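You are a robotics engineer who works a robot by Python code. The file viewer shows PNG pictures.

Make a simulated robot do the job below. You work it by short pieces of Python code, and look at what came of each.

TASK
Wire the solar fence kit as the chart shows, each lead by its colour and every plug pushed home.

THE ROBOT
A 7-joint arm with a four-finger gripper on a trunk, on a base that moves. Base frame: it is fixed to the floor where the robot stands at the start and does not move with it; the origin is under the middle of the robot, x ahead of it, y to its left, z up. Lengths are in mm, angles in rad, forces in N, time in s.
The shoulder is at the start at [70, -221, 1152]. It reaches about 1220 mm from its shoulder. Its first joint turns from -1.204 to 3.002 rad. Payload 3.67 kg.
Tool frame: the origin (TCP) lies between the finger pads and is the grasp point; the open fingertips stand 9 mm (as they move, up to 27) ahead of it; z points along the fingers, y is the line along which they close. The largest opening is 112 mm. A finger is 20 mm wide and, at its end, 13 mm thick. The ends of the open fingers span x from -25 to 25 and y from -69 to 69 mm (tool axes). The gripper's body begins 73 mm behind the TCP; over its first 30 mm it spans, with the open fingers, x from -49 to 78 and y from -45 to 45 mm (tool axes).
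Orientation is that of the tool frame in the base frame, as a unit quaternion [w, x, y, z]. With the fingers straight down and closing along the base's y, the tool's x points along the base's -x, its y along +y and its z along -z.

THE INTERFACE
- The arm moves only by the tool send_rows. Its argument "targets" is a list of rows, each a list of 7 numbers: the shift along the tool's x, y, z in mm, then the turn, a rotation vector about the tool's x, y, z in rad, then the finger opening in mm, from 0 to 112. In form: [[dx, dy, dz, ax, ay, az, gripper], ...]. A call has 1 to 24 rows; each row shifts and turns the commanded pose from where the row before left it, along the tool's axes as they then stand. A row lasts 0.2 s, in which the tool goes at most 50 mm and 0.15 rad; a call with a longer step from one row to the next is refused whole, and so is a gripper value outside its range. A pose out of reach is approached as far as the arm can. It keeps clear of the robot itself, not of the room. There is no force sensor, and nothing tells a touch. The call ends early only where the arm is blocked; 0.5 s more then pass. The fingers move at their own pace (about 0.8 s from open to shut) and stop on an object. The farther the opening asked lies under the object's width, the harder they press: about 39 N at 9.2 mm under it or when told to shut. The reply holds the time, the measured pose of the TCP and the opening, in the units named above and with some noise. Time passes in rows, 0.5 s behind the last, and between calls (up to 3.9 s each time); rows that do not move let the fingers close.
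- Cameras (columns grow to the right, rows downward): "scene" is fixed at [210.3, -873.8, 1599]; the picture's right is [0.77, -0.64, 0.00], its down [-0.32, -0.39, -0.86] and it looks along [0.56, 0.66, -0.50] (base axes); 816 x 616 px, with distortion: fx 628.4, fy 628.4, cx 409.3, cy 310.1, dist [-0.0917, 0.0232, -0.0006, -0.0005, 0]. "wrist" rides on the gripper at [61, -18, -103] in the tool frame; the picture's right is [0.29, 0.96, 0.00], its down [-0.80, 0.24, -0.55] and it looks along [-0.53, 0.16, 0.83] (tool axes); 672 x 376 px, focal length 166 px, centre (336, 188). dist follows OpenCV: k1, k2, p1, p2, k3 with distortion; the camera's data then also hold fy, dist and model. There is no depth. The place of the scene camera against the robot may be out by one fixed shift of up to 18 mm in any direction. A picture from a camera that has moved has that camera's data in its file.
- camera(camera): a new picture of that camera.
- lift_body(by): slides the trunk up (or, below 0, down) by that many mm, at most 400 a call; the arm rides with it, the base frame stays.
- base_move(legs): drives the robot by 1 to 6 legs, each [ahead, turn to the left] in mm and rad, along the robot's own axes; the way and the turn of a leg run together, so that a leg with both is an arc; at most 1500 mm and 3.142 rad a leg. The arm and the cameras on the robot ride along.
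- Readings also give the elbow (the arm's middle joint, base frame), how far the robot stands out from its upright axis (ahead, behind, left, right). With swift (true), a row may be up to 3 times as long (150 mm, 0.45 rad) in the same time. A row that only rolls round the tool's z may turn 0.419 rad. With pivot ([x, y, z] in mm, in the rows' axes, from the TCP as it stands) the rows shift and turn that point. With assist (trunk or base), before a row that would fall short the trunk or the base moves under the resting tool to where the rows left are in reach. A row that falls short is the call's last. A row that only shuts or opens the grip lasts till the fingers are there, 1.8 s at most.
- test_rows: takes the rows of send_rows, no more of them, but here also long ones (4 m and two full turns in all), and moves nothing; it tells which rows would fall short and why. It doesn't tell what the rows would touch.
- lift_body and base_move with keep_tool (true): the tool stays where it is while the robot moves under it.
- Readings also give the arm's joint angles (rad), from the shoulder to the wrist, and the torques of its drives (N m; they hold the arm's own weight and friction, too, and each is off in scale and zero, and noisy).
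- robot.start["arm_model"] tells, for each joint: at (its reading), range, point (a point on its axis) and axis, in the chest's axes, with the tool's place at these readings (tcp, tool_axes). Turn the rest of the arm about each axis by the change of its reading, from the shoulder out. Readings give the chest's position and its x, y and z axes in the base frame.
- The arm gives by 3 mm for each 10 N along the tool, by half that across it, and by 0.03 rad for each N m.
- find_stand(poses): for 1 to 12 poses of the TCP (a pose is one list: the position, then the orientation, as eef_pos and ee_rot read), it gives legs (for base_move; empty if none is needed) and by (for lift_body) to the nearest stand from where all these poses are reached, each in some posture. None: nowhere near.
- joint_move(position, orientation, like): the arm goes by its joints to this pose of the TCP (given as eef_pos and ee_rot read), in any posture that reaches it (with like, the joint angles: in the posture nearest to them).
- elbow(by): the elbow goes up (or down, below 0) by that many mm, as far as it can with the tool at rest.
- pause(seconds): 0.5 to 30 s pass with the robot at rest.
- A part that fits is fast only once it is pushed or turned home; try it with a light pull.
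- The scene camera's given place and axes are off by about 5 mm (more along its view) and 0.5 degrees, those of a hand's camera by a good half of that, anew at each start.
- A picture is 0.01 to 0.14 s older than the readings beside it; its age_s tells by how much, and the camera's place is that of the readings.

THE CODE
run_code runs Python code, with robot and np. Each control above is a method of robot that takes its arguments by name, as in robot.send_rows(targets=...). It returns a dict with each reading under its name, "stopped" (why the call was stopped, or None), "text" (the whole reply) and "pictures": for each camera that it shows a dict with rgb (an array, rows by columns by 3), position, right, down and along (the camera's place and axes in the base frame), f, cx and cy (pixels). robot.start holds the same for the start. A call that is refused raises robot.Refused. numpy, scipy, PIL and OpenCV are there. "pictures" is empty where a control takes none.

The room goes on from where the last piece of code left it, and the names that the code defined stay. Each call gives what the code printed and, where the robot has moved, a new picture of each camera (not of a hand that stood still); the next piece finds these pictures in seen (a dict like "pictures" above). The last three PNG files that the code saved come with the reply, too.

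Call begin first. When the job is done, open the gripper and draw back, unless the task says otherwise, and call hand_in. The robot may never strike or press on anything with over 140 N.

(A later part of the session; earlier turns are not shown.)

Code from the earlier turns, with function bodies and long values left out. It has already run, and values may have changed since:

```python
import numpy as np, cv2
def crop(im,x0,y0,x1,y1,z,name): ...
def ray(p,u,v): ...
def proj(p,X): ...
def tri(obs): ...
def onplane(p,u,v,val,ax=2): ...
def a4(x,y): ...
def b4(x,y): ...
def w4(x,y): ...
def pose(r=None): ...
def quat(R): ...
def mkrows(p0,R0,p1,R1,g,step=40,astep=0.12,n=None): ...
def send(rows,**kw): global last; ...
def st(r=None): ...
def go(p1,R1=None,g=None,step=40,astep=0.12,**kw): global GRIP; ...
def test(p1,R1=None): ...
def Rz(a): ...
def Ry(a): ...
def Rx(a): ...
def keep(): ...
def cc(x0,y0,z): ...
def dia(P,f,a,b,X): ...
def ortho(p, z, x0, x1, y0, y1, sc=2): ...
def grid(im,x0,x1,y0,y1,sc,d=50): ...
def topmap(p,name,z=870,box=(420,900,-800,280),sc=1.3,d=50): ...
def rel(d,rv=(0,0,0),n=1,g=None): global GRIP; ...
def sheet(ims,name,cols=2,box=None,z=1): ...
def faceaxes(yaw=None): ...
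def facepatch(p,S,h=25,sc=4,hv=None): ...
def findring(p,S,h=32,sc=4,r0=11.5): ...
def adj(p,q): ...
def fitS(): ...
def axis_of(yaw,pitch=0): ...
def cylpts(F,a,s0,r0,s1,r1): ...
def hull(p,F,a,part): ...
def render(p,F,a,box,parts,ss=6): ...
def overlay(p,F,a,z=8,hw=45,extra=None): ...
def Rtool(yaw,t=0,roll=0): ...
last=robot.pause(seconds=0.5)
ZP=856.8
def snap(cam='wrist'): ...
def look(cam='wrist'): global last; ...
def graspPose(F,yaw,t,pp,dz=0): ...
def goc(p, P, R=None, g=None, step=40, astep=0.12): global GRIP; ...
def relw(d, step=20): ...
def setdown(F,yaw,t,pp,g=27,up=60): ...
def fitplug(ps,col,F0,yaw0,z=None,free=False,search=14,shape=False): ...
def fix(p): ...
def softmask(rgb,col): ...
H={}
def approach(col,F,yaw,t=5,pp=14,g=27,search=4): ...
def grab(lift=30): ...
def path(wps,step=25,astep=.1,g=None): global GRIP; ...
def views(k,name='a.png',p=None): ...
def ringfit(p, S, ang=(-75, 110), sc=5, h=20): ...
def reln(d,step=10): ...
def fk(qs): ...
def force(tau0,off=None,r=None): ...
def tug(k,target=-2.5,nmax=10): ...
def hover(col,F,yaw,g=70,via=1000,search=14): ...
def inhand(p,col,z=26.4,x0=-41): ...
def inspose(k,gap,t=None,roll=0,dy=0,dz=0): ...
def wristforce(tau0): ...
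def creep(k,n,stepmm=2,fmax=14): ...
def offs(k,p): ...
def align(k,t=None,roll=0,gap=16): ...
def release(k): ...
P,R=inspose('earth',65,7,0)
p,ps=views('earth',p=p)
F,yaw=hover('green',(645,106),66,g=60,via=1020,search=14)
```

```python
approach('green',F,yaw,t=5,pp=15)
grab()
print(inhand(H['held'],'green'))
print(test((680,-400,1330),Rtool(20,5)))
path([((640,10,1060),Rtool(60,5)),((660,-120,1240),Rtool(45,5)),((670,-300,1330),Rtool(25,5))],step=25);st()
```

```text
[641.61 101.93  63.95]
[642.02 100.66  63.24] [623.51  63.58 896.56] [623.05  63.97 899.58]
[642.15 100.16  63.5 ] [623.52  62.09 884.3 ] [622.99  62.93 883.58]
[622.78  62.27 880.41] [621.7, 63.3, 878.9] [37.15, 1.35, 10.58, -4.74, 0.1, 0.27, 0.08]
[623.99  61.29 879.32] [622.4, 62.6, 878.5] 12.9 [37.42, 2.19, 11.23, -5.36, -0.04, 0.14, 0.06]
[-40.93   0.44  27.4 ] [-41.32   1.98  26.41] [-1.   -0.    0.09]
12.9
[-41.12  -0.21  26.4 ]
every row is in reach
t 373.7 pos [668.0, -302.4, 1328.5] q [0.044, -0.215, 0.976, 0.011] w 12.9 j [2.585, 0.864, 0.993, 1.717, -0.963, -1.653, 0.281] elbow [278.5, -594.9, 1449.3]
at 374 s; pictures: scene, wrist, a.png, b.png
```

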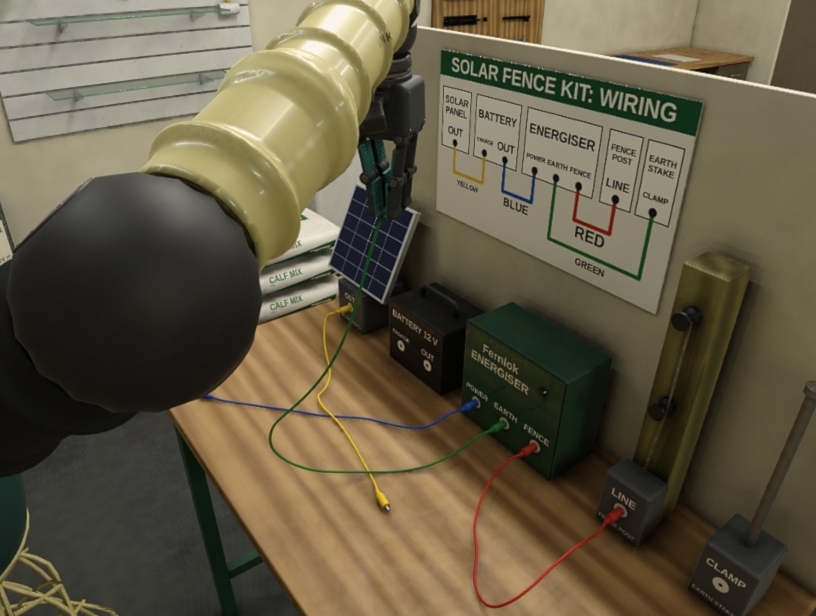

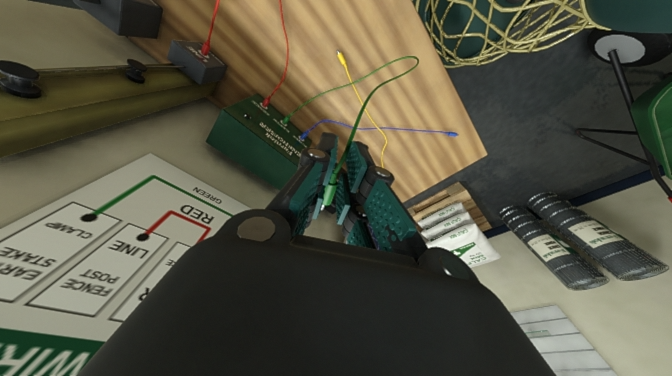

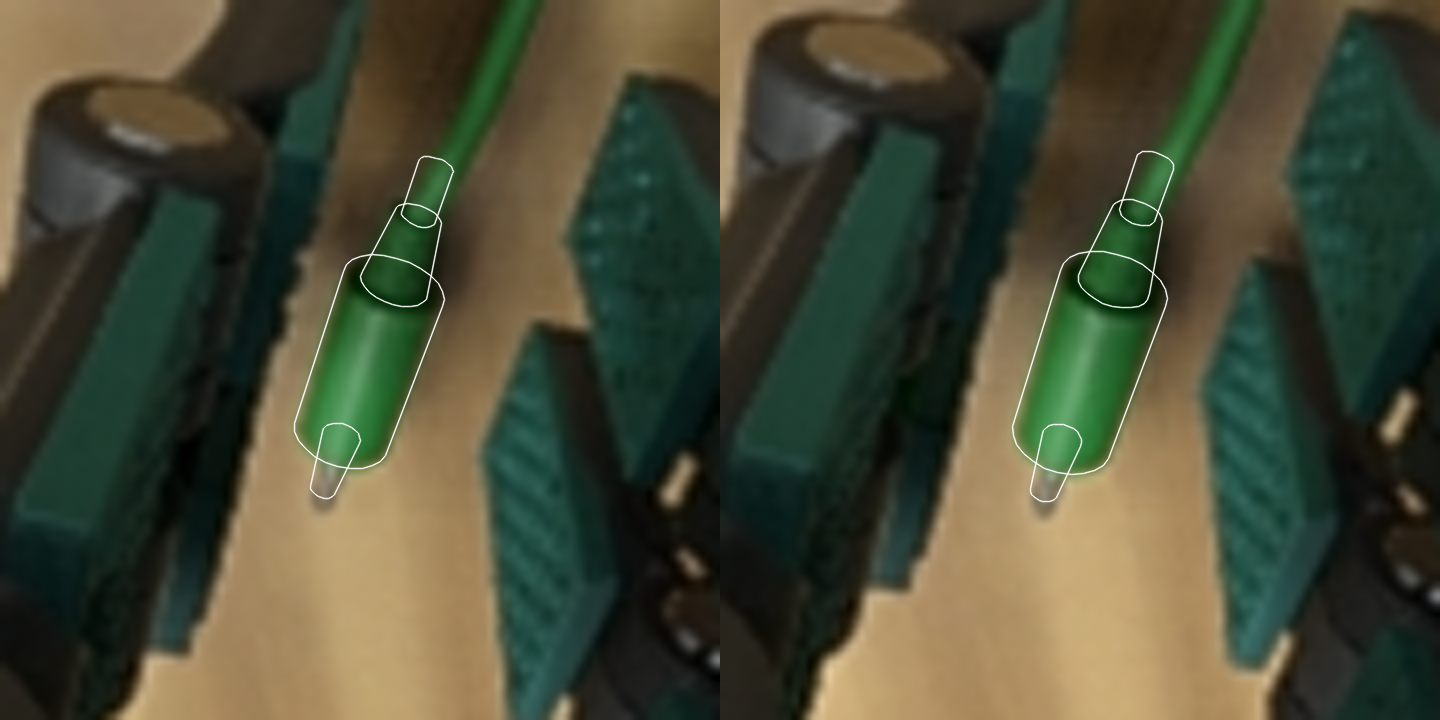

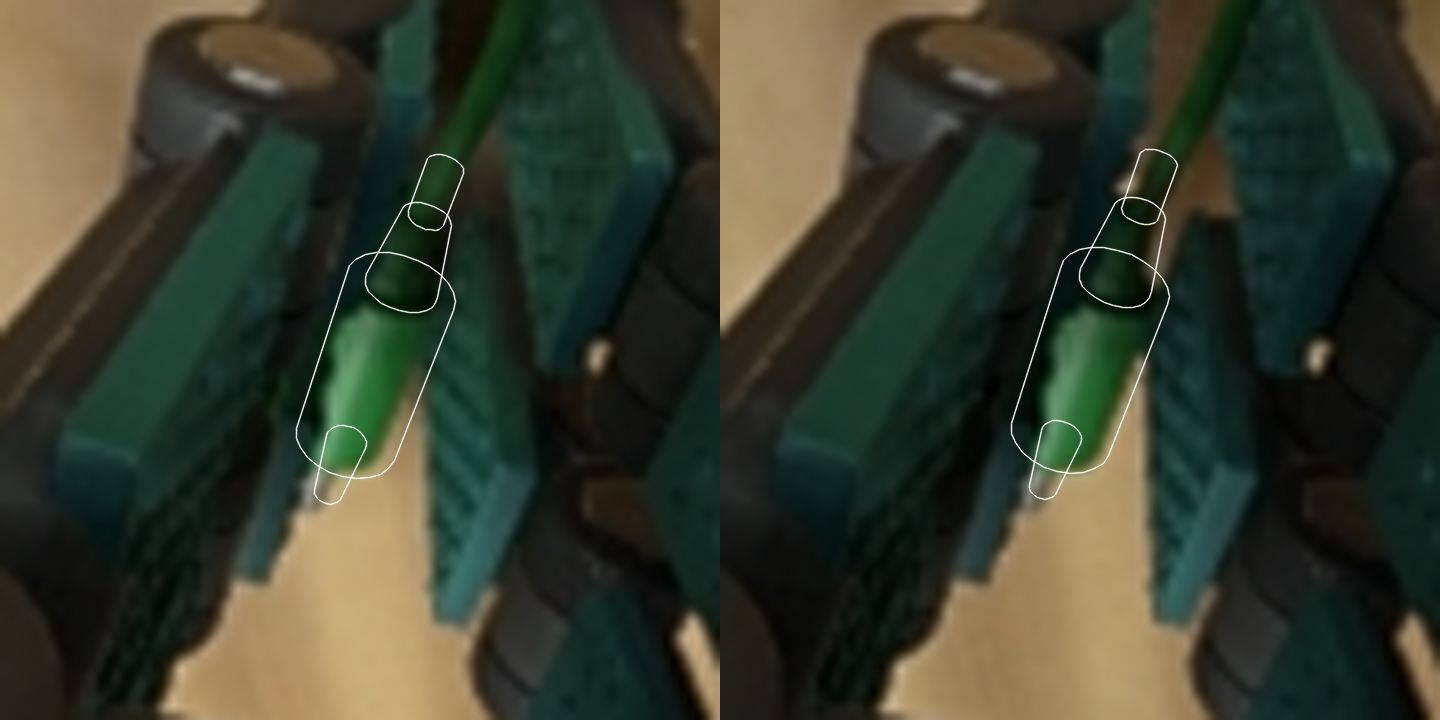

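```python
H['Ft']=np.array([-41.3,0.0,26.6]);H['at'][1]=0
print(test((690,-800,1370),Rtool(-5,5)))
path([((690,-450,1420),Rtool(15,5)),((690,-620,1420),Rtool(5,5)),((680,-800,1370),Rtool(-5,5))],step=22);st()
```

```text
every row is in reach
t 381.4 pos [678.3, -799.4, 1371.2] q [0.043, 0.043, 0.998, -0.002] w 12.9 j [2.606, 1.005, 0.778, 0.906, -1.262, -1.894, -0.159] elbow [247.7, -647.3, 1395.3]
at 381 s; pictures: scene, wrist
```

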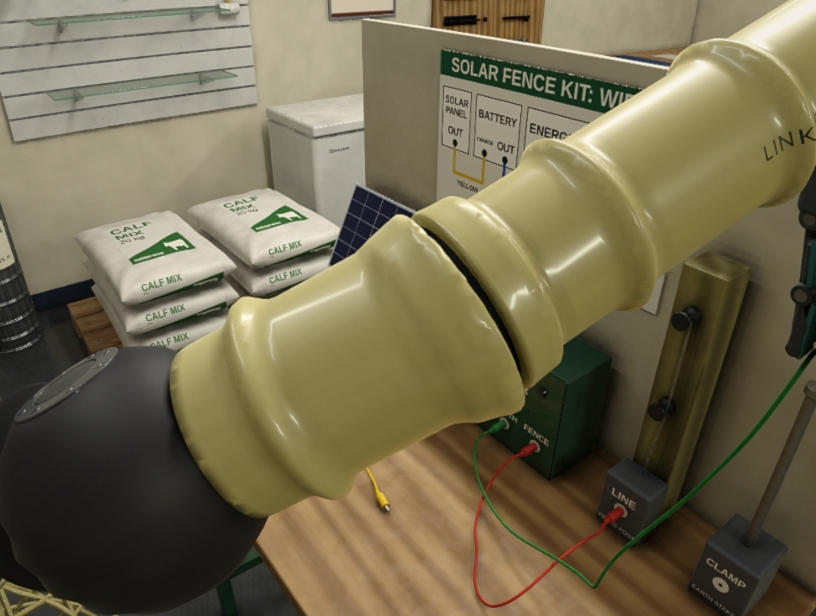

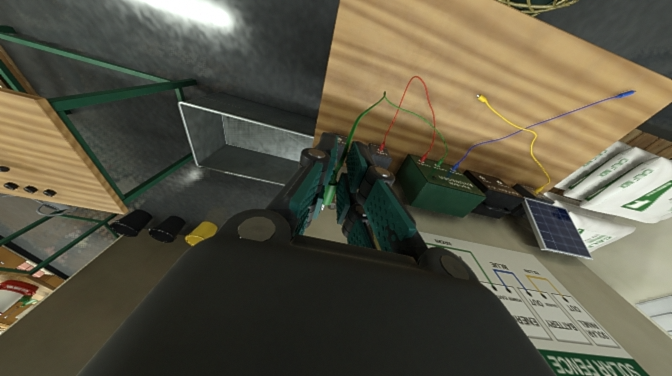

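```python
P,R=inspose('clamp',65,5,0);print(P)
path([((600,-770,1170),Rtool(-5,5)),((560,-750,1020),Rtool(-5,5)),((640,-760,970),Rtool(-5,5)),(P+[0,0,15],R)],step=18);st()
```

```text
[ 726.83 -765.94  922.9 ]
t 390.6 pos [728.2, -768.8, 938.7] q [0.045, 0.031, 0.999, -0.001] w 12.9 j [2.274, 1.22, 0.597, 1.321, -1.281, -1.253, 0.016] elbow [239.6, -701.0, 1260.5]
at 391 s; pictures: scene, wrist
```

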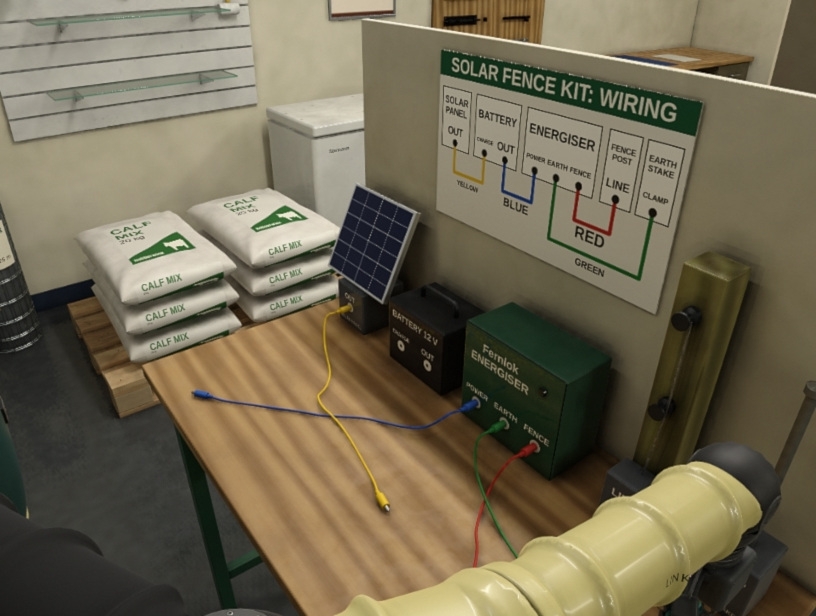

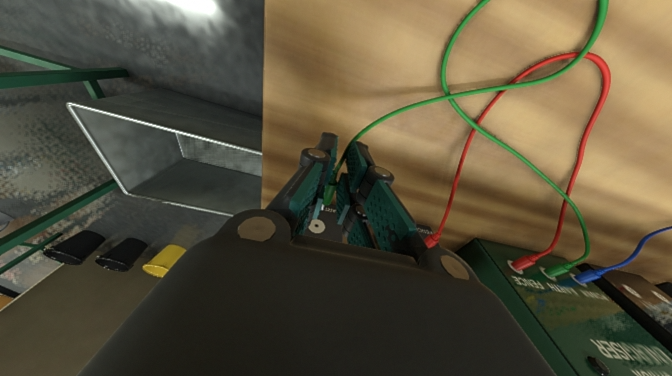

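```python
align('clamp',5,0,gap=19)
```

```text
cam [-35.28   1.2    1.02] eef [-36.11   2.     0.16] ring [-0.6  -0.93] 50 0.09 vis [-35.28   1.8    1.95]
cam [-24.99   1.18   0.75] eef [-25.38   1.54   0.75] ring [ 0.11 -1.42] 50 0.1 vis [-24.99   1.07   2.16]
face-socket (n,left,up) [-19.94   0.51  -1.13] torques [31.21, -29.4, 11.23, -6.74, 0.0, 0.02, 0.07] w 12.9
cam [-19.94   0.51  -1.13] eef [-20.38  -0.03  -0.34] ring [ 1.42 -1.97] 50 0.09 vis [-19.94  -0.9    0.83]
at 397 s; pictures: scene, wrist, a.png
```

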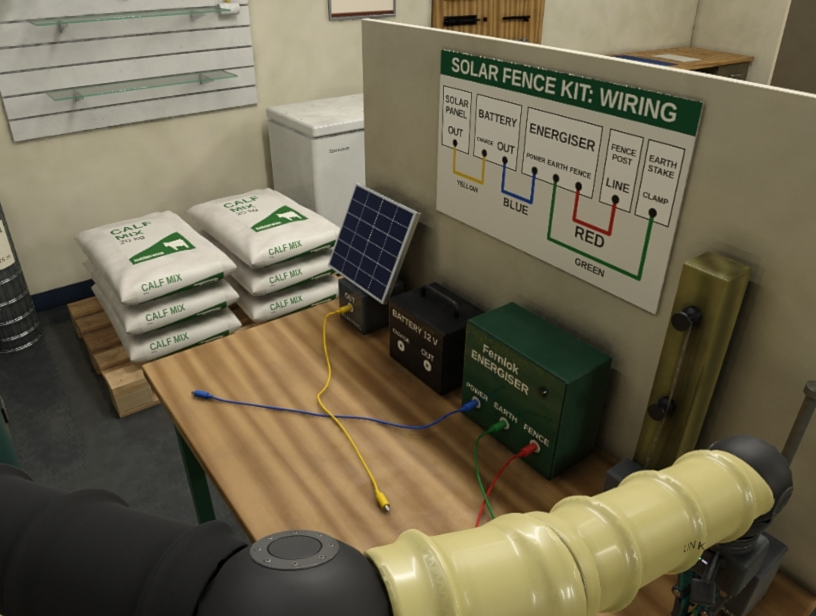

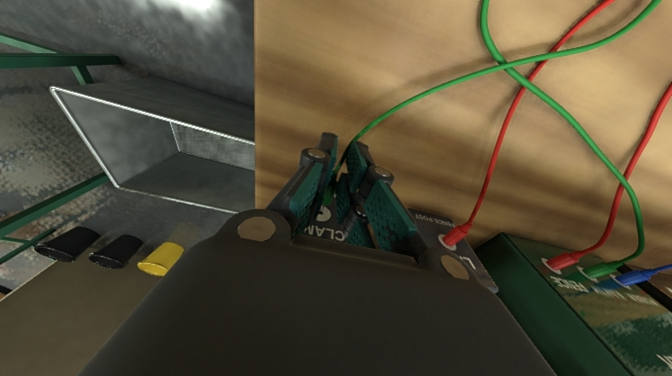

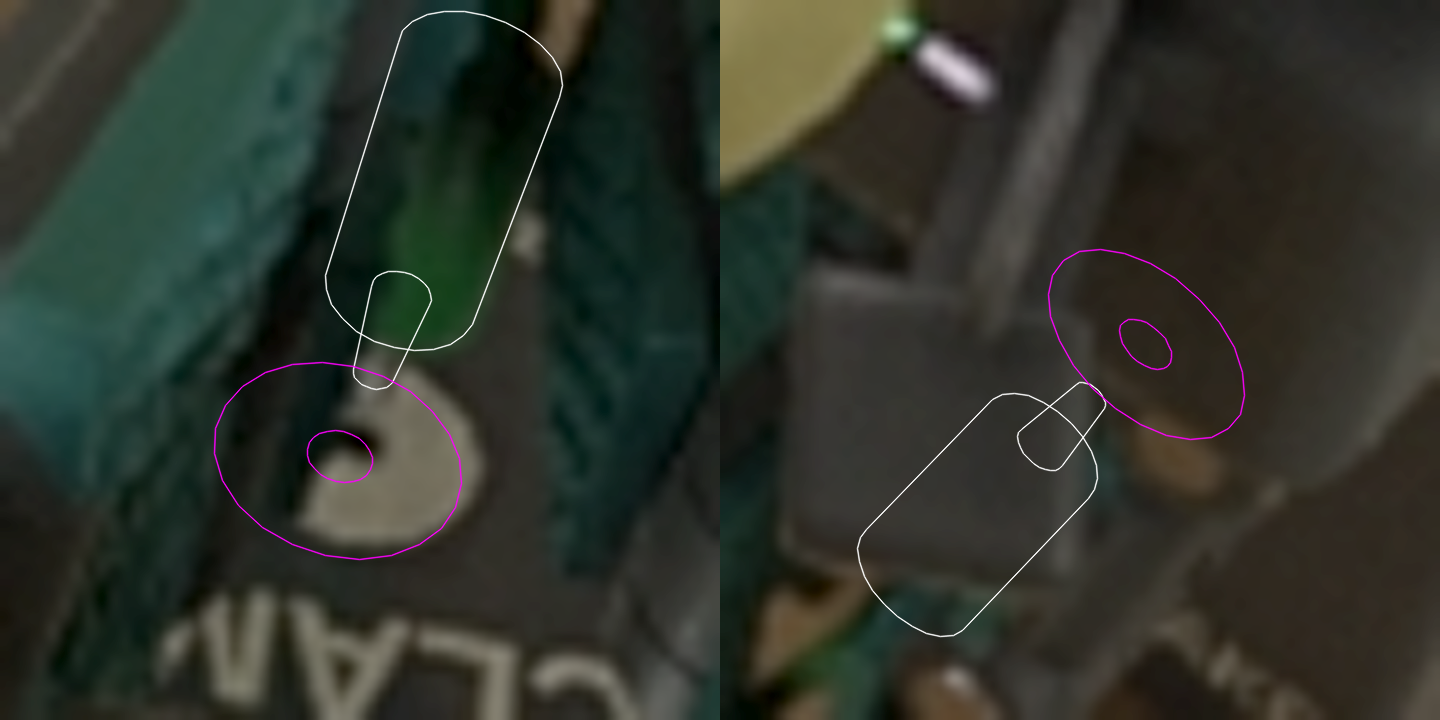

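```python
reln((2,0.8,0.1));p=look();offs('clamp',p);H['tau0']=np.array(last['joint torques'])
p=creep('clamp',14,2,fmax=17)
p,ps=views('clamp',p=p)
```

```text
cam [-15.99   0.57  -0.22] eef [-15.77  -0.09   0.48] ring [ 0.33 -1.12] 48 0.1 vis [-15.99   0.24   0.9 ]
adv 2.0 pos [-16.5   -0.37  -0.29] force [-0.3  -0.02  0.3 ] wrist/arm -0.5 0.2 w 12.9
adv 4.0 pos [-14.1   -0.55   0.39] force [-0.64  0.37  1.42] wrist/arm -0.4 1.6 w 12.9
adv 6.0 pos [-11.58  -0.71   0.65] force [ 1.34 -0.55  2.05] wrist/arm 2.8 3.0 w 12.9
adv 8.0 pos [-11.04  -0.49  -0.11] force [ 2.69 -0.17  2.  ] wrist/arm 3.9 4.7 w 12.9
adv 10.0 pos [-7.96 -0.38  0.11] force [ 2.61 -1.49  1.84] wrist/arm 3.9 3.3 w 12.9
adv 12.0 pos [-7.71  0.3  -0.13] force [ 7.02 -1.38  1.14] wrist/arm 8.3 6.8 w 12.9
adv 14.0 pos [-5.26 -0.23 -0.08] force [ 9.31 -1.5  -0.67] wrist/arm 10.6 6.4 w 12.9
adv 16.0 pos [-3.22 -0.01 -0.18] force [ 7.77 -1.51 -0.46] wrist/arm 8.6 5.4 w 12.9
adv 18.0 pos [-1.8  -0.23  0.32] force [ 7.21 -1.93  0.57] wrist/arm 9.1 5.3 w 12.9
adv 20.0 pos [-1.55 -0.21  0.28] force [12.26 -2.86 -1.09] wrist/arm 13.9 7.4 w 12.9
adv 22.0 pos [-2.24  0.43  0.35] force [18.69 -3.78 -0.4 ] wrist/arm 20.9 13.7 w 12.9
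face-socket (n,left,up) [-2.54  0.55  0.53] torques [36.58, -34.69, 14.3, -9.77, 0.03, 5.38, 0.13] w 12.9
at 409 s; pictures: scene, wrist, a.png
```

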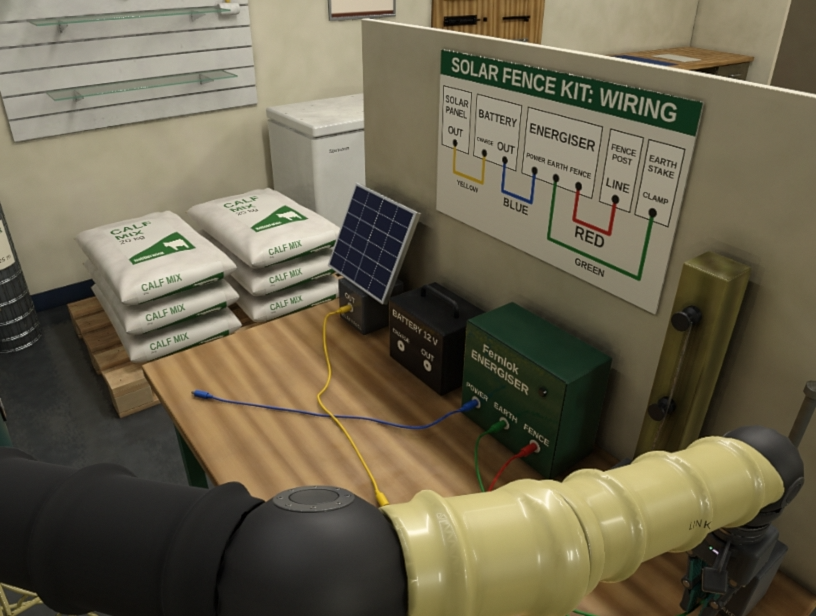

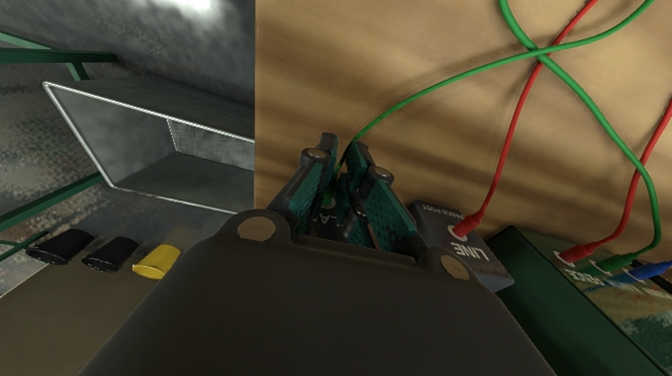

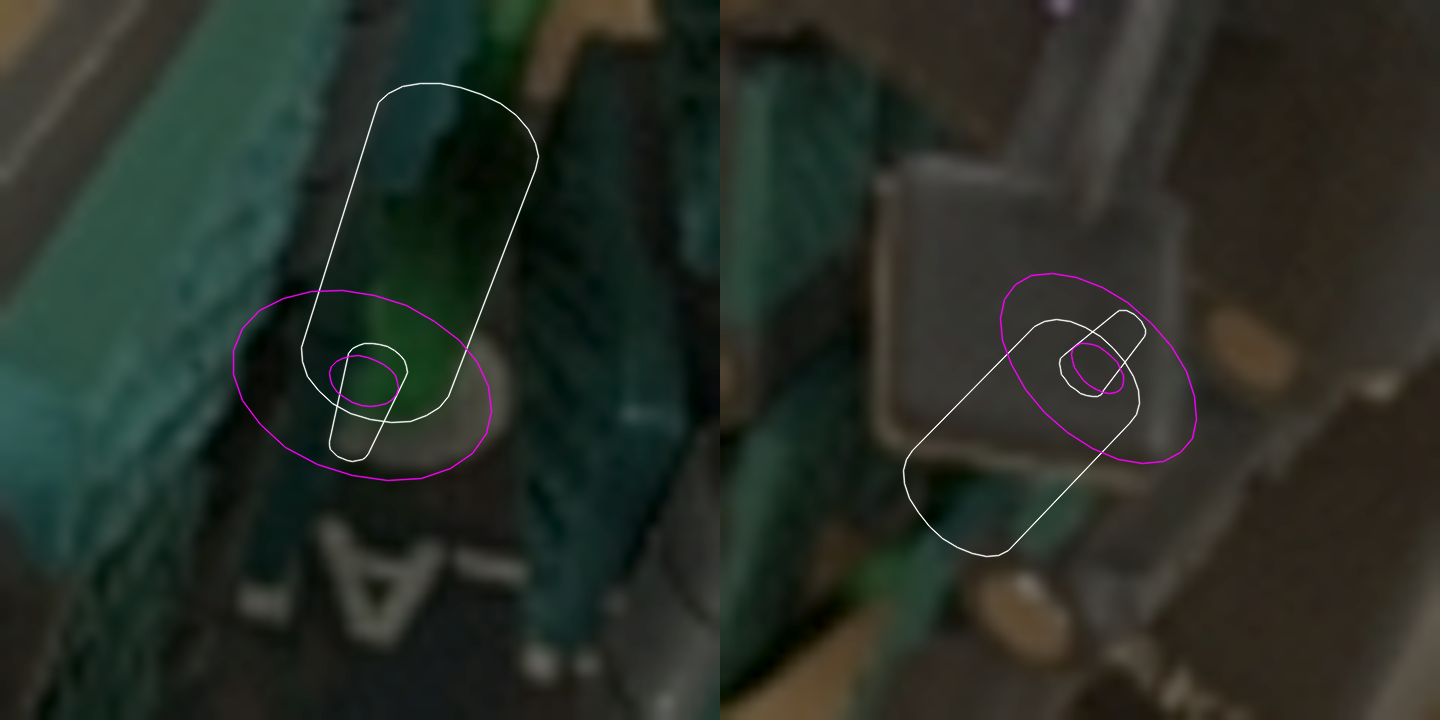

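```python
creep('clamp',1,0.7,99);tug('clamp');release('clamp')
go([690,-700,1020],Rtool(0))
F,yaw=hover('yellow',(612,-358),-105,g=60,via=1020,search=14)
```

```text
adv 22.7 pos [-1.73  0.49 -0.45] force [20.74 -3.86 -2.35] wrist/arm 22.3 13.4 w 12.9
adv 19.7 pos [-0.6  -0.03 -1.06] force [14.68 -2.04 -1.9 ] wrist/arm 15.5 9.9 w 12.9
adv 16.7 pos [-0.91 -0.4   0.09] force [ 1.47  0.05 -0.09] wrist/arm 2.5 0.7 w 12.9
adv 15.2 pos [-0.58 -0.38 -0.42] force [-6.01 -0.2   1.44] wrist/arm -4.1 -5.3 w 12.9
adv 19.2 pos [-1.46 -1.22 -0.82] force [ 5.25 -1.7  -0.02] wrist/arm 7.1 2.7 w 12.9
adv 17.2 pos [-0.6  -0.27 -0.25] force [ 0.83 -1.26 -0.39] wrist/arm 3.0 -2.0 w 12.9
t 427.5 pos [623.3, -317.6, 926.0] q [0.0, 0.793, 0.609, 0.001] w 60.0 j [2.372, 0.922, 0.553, 2.103, -1.314, -1.079, 2.712] elbow [324.3, -624.6, 1366.5]
[ 615.83 -355.12 -104.13]
at 427 s; pictures: scene, wrist, a.png
```

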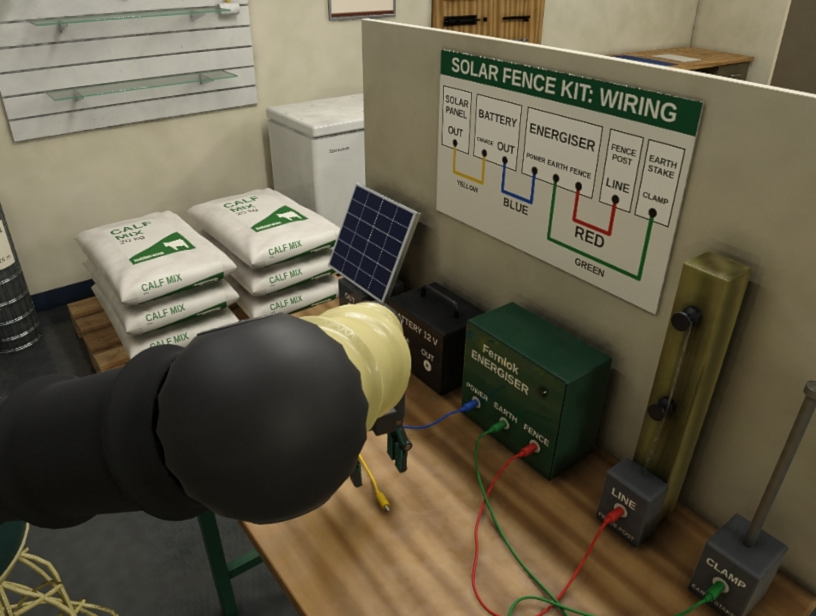

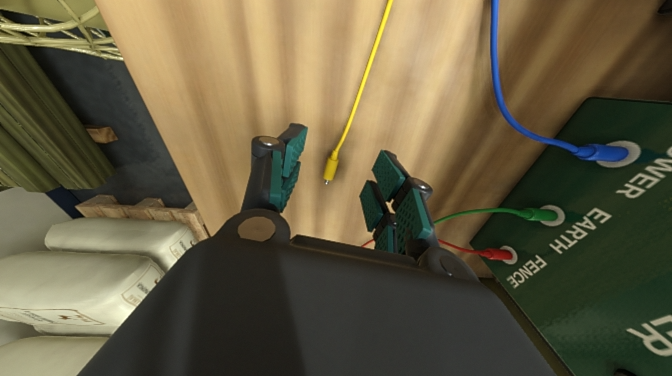

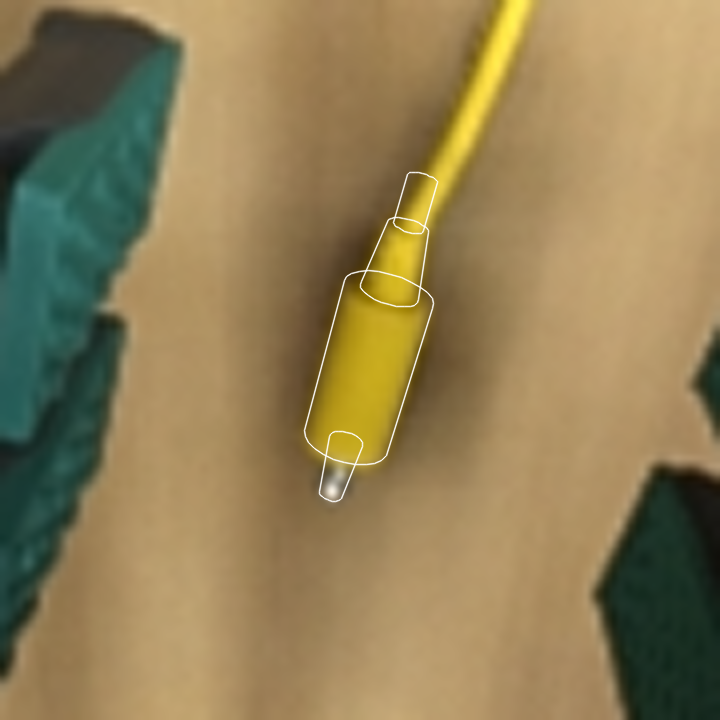

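```python
approach('yellow',F,yaw,t=5,pp=14)
grab()
Fi=inhand(H['held'],'yellow');print(Fi)
H['Ft']=np.array([Fi[0],0.5,26.5]);H['at'][1]=0
P,R=inspose('charge',60,5,0);print(P)
path([((650,-230,1040),Rtool(-90,5)),((690,-80,1210),Rtool(-60,5)),((700,70,1230),Rtool(-30,5)),((650,90,1070),Rtool(-20,5)),((670,10,980),Rtool(-15,5)),(P+[0,0,15],R)],step=20);st()
```

```text
[ 615.79 -355.25 -104.04]
[ 614.49 -353.96 -105.47] [ 626.85 -315.3   900.22] [ 625.8  -315.22  899.58]
[ 614.95 -353.74 -105.43] [ 626.06 -314.25  885.06] [ 625.49 -314.2   883.58]
[ 625.16 -314.89  879.24] [624.8, -314.9, 879.2] [30.0, -17.78, 10.26, -4.6, -0.09, -0.03, 0.1]
[ 627.47 -314.39  878.37] [626.0, -315.2, 879.4] 12.7 [30.32, -17.22, 10.17, -4.63, 0.02, -0.16, 0.03]
[-38.58   0.12  25.84] [-39.77  -2.    25.04] [-1.   -0.01  0.08]
12.7
[-40.31  -0.16  26.4 ]
[769.58 -76.13 922.89]
t 447.7 pos [770.1, -75.5, 939.7] q [0.044, 0.027, 0.999, -0.001] w 12.7 j [2.028, 0.503, 0.969, 1.754, -1.304, -1.122, 1.145] elbow [501.7, -446.6, 1338.4]
at 448 s; pictures: scene, wrist, a.png, b.png
```

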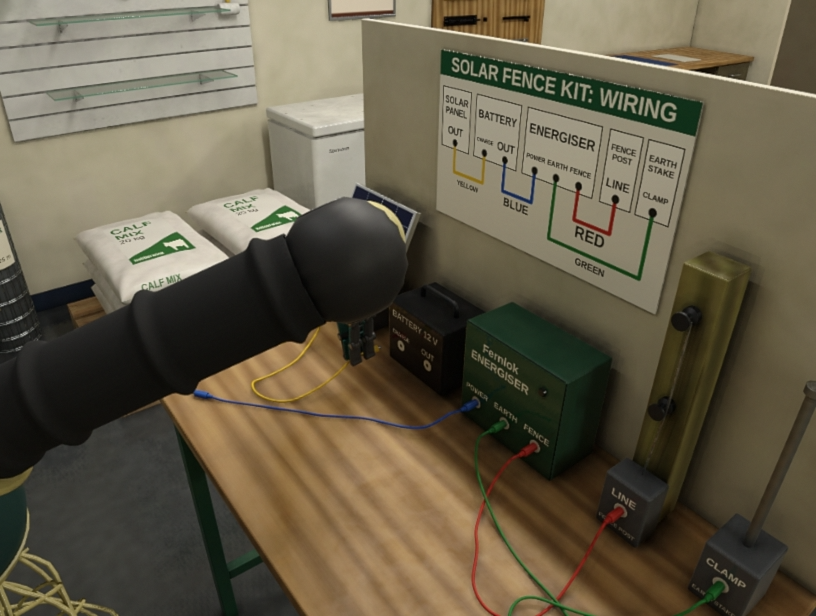

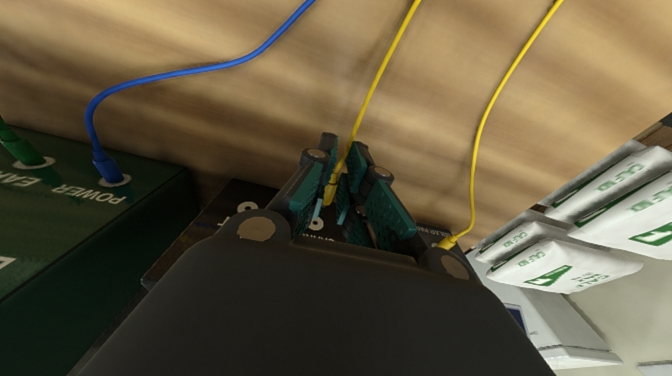

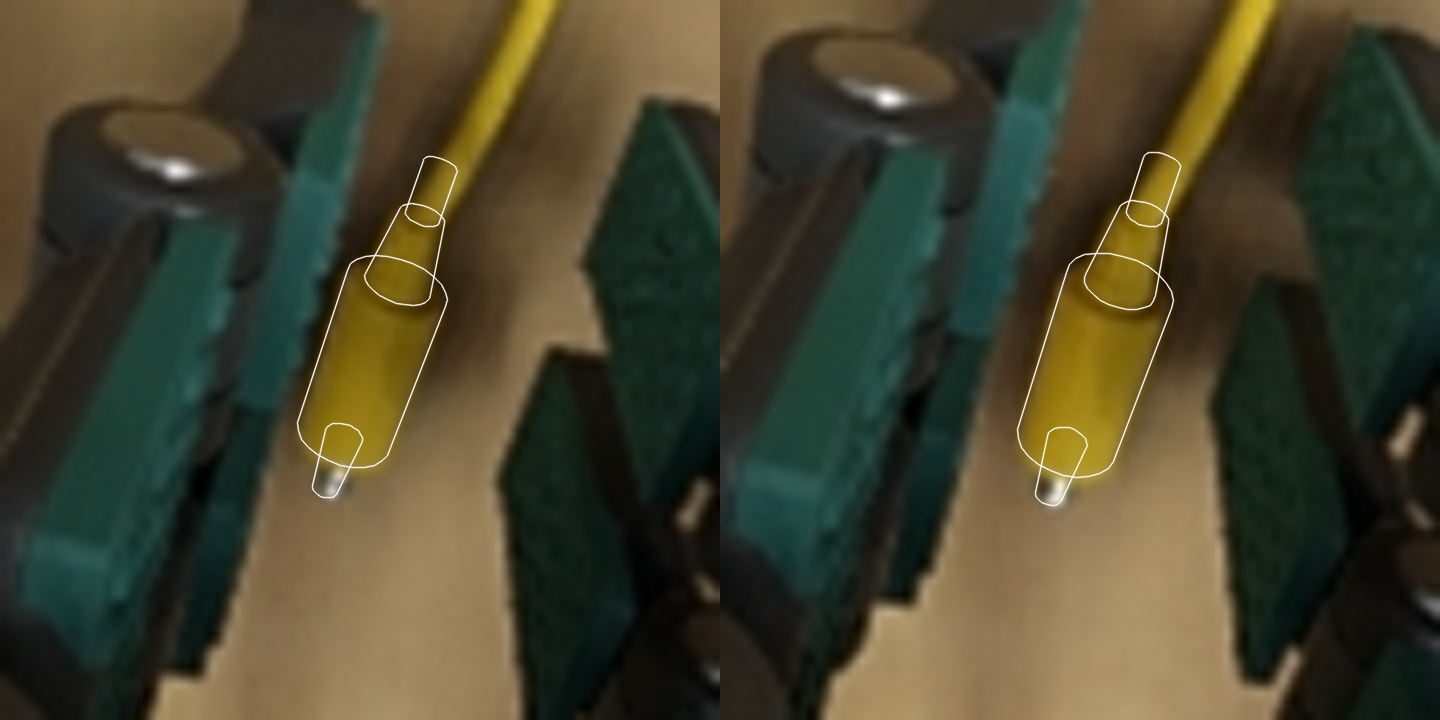

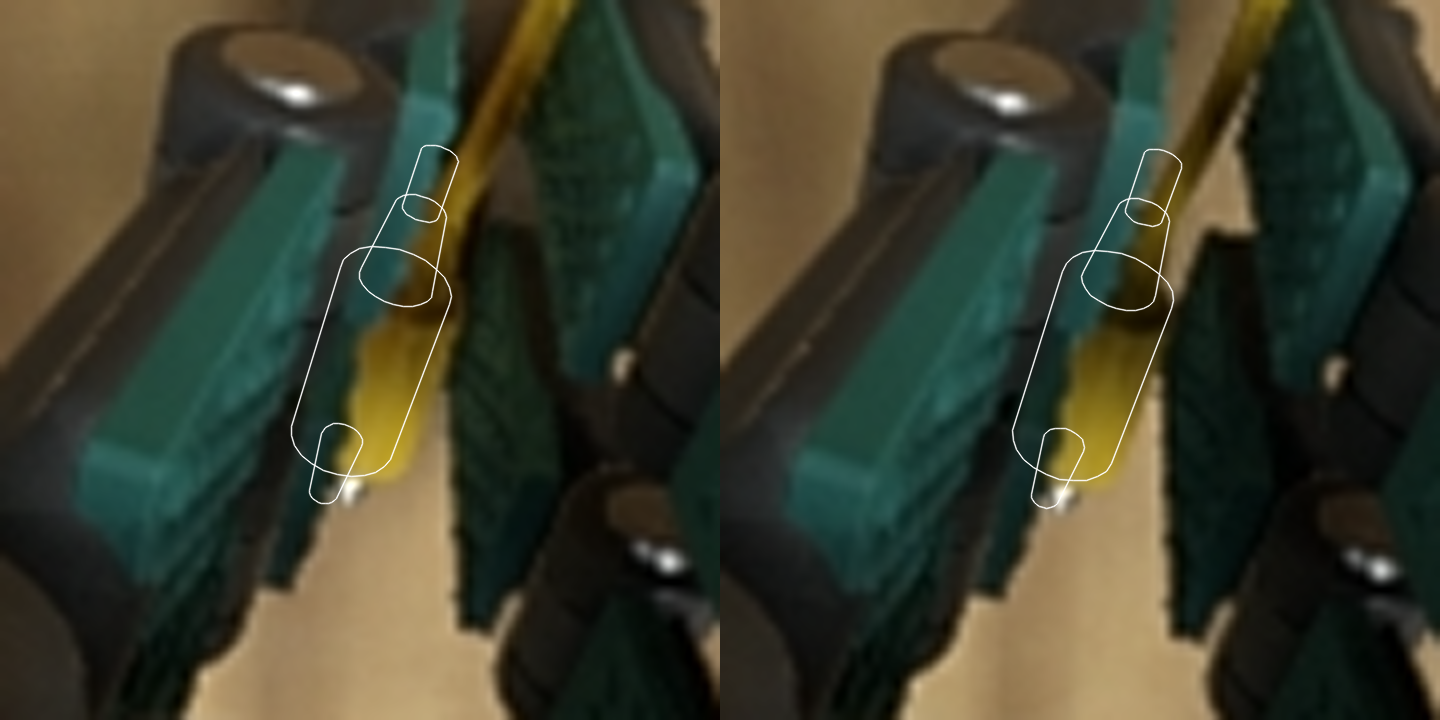

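```python
H['Ft']=np.array([-40.3,0.5,26.1])
align('charge',5.5,0,gap=16)
```

```text
cam [-38.55  -2.03   0.03] eef [-37.96   0.57  -1.69] ring [-1.07 -1.13] 50 0.1 vis [-38.55  -0.96   1.16]
cam [-19.85   2.03  -0.16] eef [-20.78   2.27  -0.02] ring [0.61 0.15] 47 0.1 vis [-19.85   1.43  -0.3 ]
face-socket (n,left,up) [-17.5   -0.55  -1.17] torques [42.01, -2.06, 12.23, -6.9, -0.06, 0.08, 0.06] w 12.7
cam [-17.5   -0.55  -1.17] eef [-17.66  -0.54  -0.66] ring [ 0.47 -2.83] 50 0.1 vis [-17.5   -1.02   1.67]
at 452 s; pictures: scene, wrist, a.png
```

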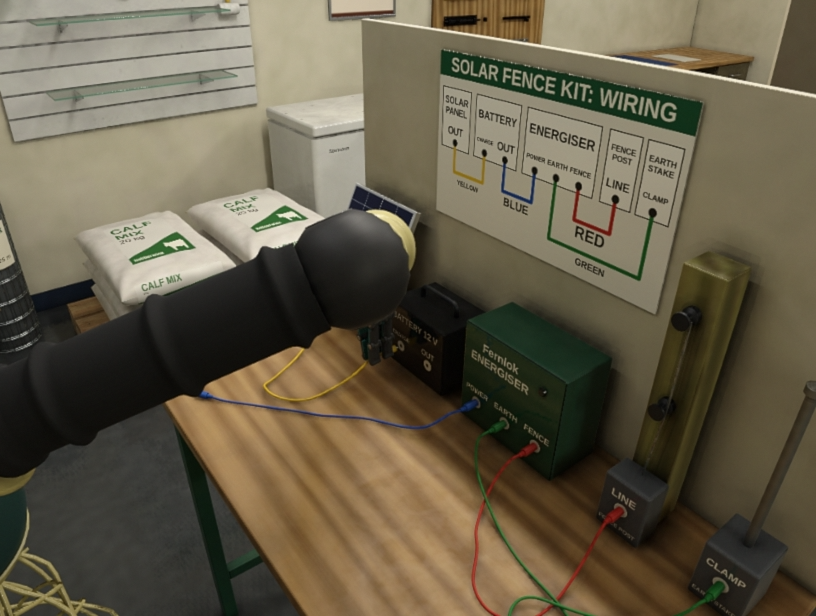

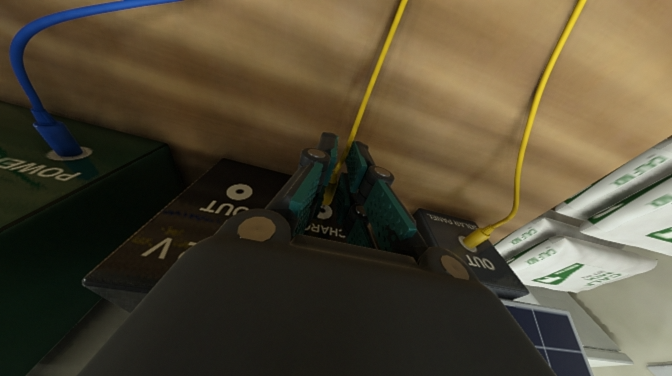

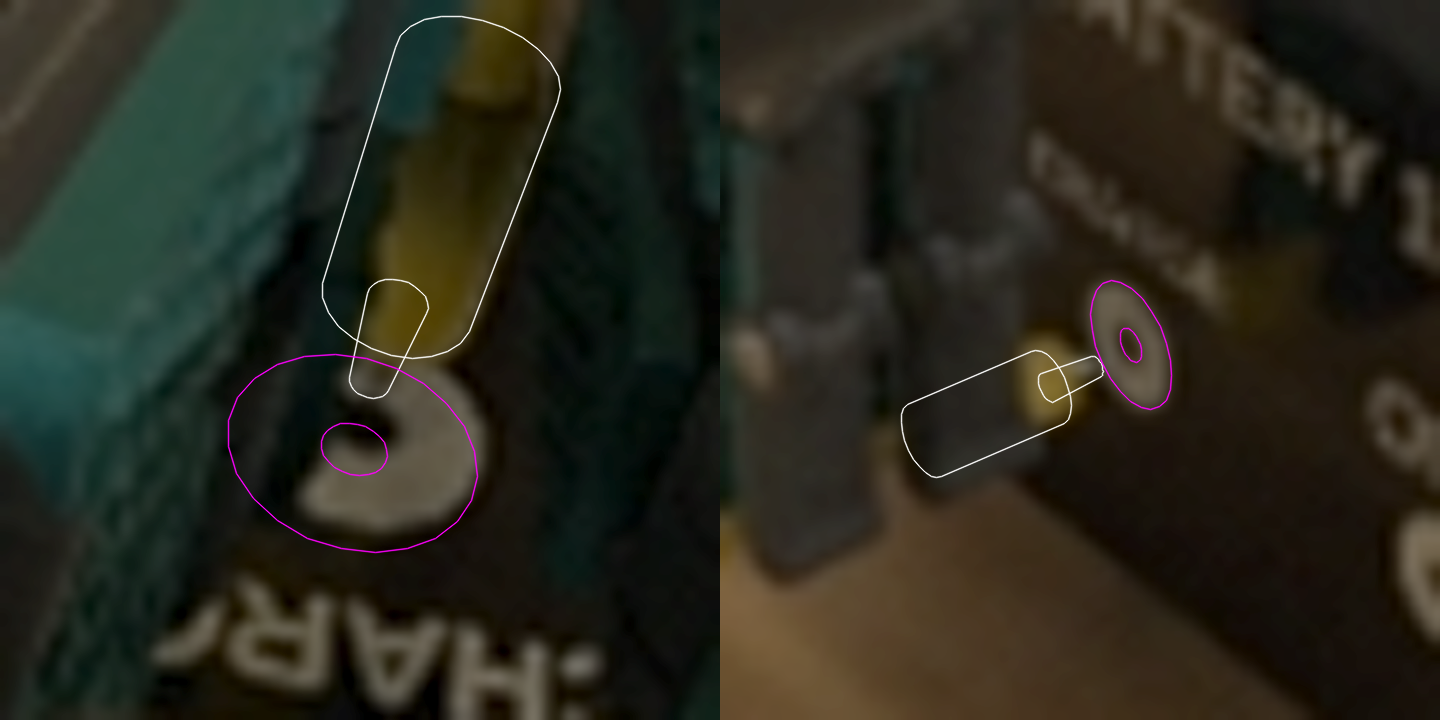

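```python
reln((2,0.9,0));p=look();offs('charge',p);H['tau0']=np.array(last['joint torques'])
p=creep('charge',14,2,fmax=17)
p,ps=views('charge',p=p)
```

```text
cam [-15.05   0.38   0.95] eef [-14.52   0.79   1.03] ring [ 0.58 -0.29] 47 0.1 vis [-15.05  -0.2    1.24]
adv 2.0 pos [-14.03   0.02  -0.09] force [ 0.43  0.25 -0.55] wrist/arm 0.0 -0.1 w 12.7
adv 4.0 pos [-11.13   0.36   0.58] force [ 0.09  0.09 -0.04] wrist/arm 0.2 -0.0 w 12.7
adv 6.0 pos [-8.86  0.28  0.14] force [ 2.12 -0.15 -0.81] wrist/arm 1.3 1.8 w 12.7
adv 8.0 pos [-8.17 -0.1   0.96] force [ 3.36 -0.1   0.53] wrist/arm 3.3 4.0 w 12.7
adv 10.0 pos [-6.97  0.6   0.05] force [ 6.1  -0.03  0.77] wrist/arm 5.9 7.1 w 12.7
adv 12.0 pos [-6.42  1.15 -0.28] force [ 9.08 -0.69  0.81] wrist/arm 8.5 10.6 w 12.7
adv 14.0 pos [-3.36  0.42 -0.15] force [ 8.65  0.34 -0.65] wrist/arm 8.1 8.1 w 12.7
adv 16.0 pos [-1.97  0.55  0.64] force [ 8.38 -0.49  1.03] wrist/arm 8.2 9.8 w 12.7
adv 18.0 pos [-0.45 -0.07 -0.08] force [ 9.47 -1.9   1.16] wrist/arm 8.7 12.1 w 12.7
adv 20.0 pos [-0.95  0.15 -0.21] force [16.77 -1.19 -0.34] wrist/arm 16.2 17.3 w 12.7
adv 22.0 pos [-1.16  0.34 -0.1 ] force [20.85 -0.41 -0.19] wrist/arm 20.4 21.1 w 12.7
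face-socket (n,left,up) [-1.86  0.51 -0.4 ] torques [47.75, 3.65, 12.77, -17.21, -3.44, 3.27, 0.05] w 12.7
at 463 s; pictures: scene, wrist, a.png
```

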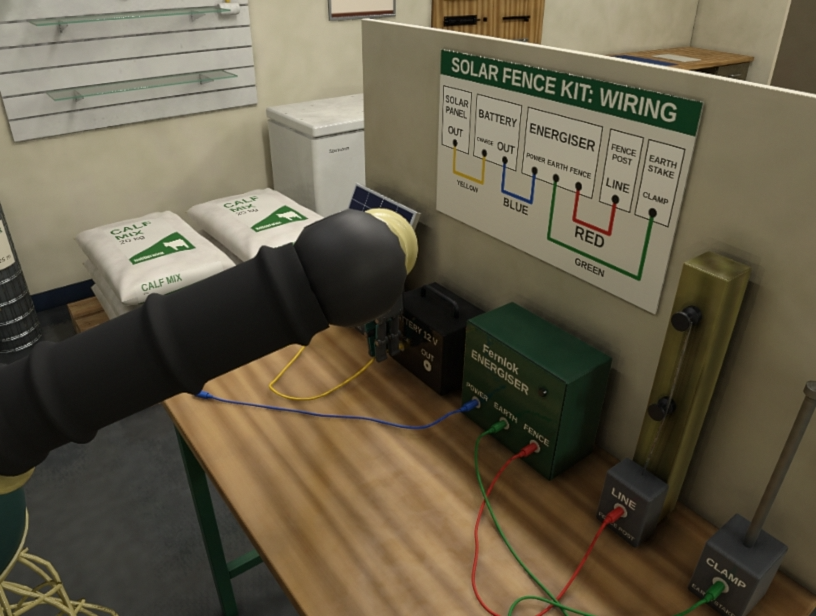

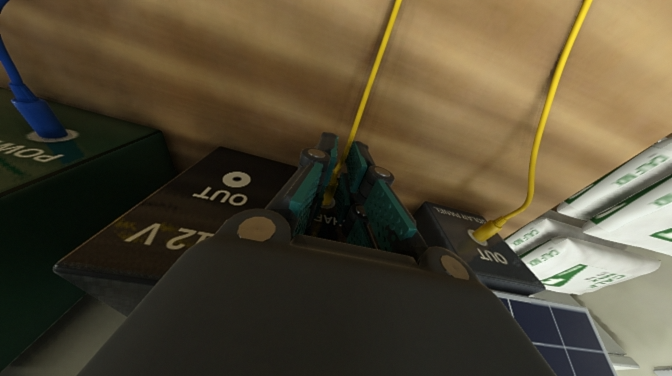

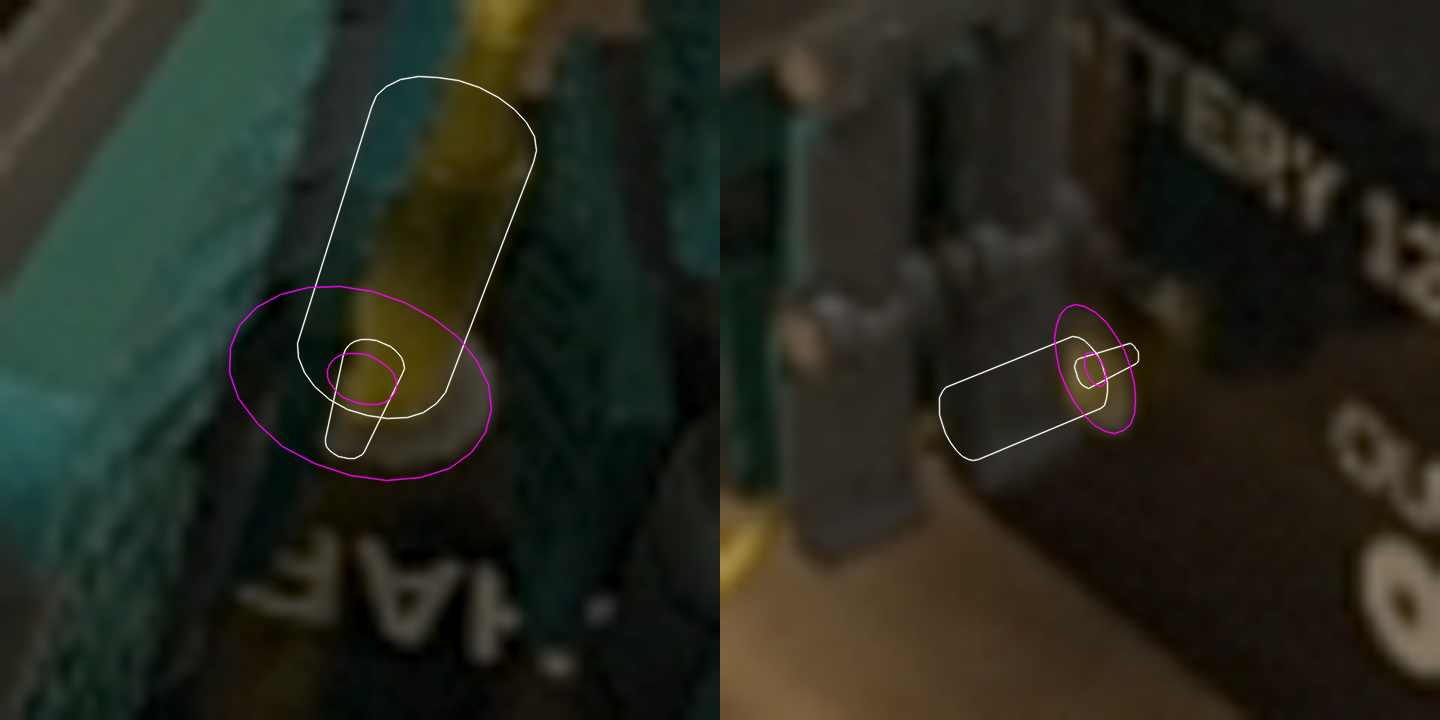

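```python
tug('charge');release('charge')
go([700,-60,1020],Rtool(0))
F0=onplane(snap('scene'),196,394,ZP);print(F0)
F,yaw=hover('blue',F0[:2],125,g=60,via=1020,search=14)
```

```text
adv 19.0 pos [-0.69  0.22  0.34] force [15.81 -0.08  0.03] wrist/arm 15.3 16.2 w 12.7
adv 16.0 pos [-1.05  0.92 -0.65] force [5.91 0.03 0.31] wrist/arm 5.7 6.3 w 12.7
adv 13.2 pos [-0.95  0.2  -0.08] force [-0.73  0.94 -0.5 ] wrist/arm -0.4 -1.9 w 12.7
adv 12.3 pos [-1.24  0.53 -0.07] force [-4.84  0.42  0.8 ] wrist/arm -4.7 -4.2 w 12.7
adv 16.3 pos [-1.31  0.47  0.11] force [ 5.44 -0.8   1.05] wrist/arm 5.8 6.8 w 12.7
adv 14.3 pos [-0.89  1.05  0.38] force [ 1.34 -1.45  2.03] wrist/arm 1.4 4.2 w 12.7
[506.06  85.12 856.8 ]
t 479.2 pos [528.8, 50.6, 926.9] q [0.001, 0.887, -0.462, 0.0] w 60.0 j [1.897, 0.429, 1.232, 2.169, -1.428, -1.248, -0.515] elbow [532.7, -404.8, 1296.1]
[508.92  90.45 122.53]
at 479 s; pictures: scene, wrist, a.png
```

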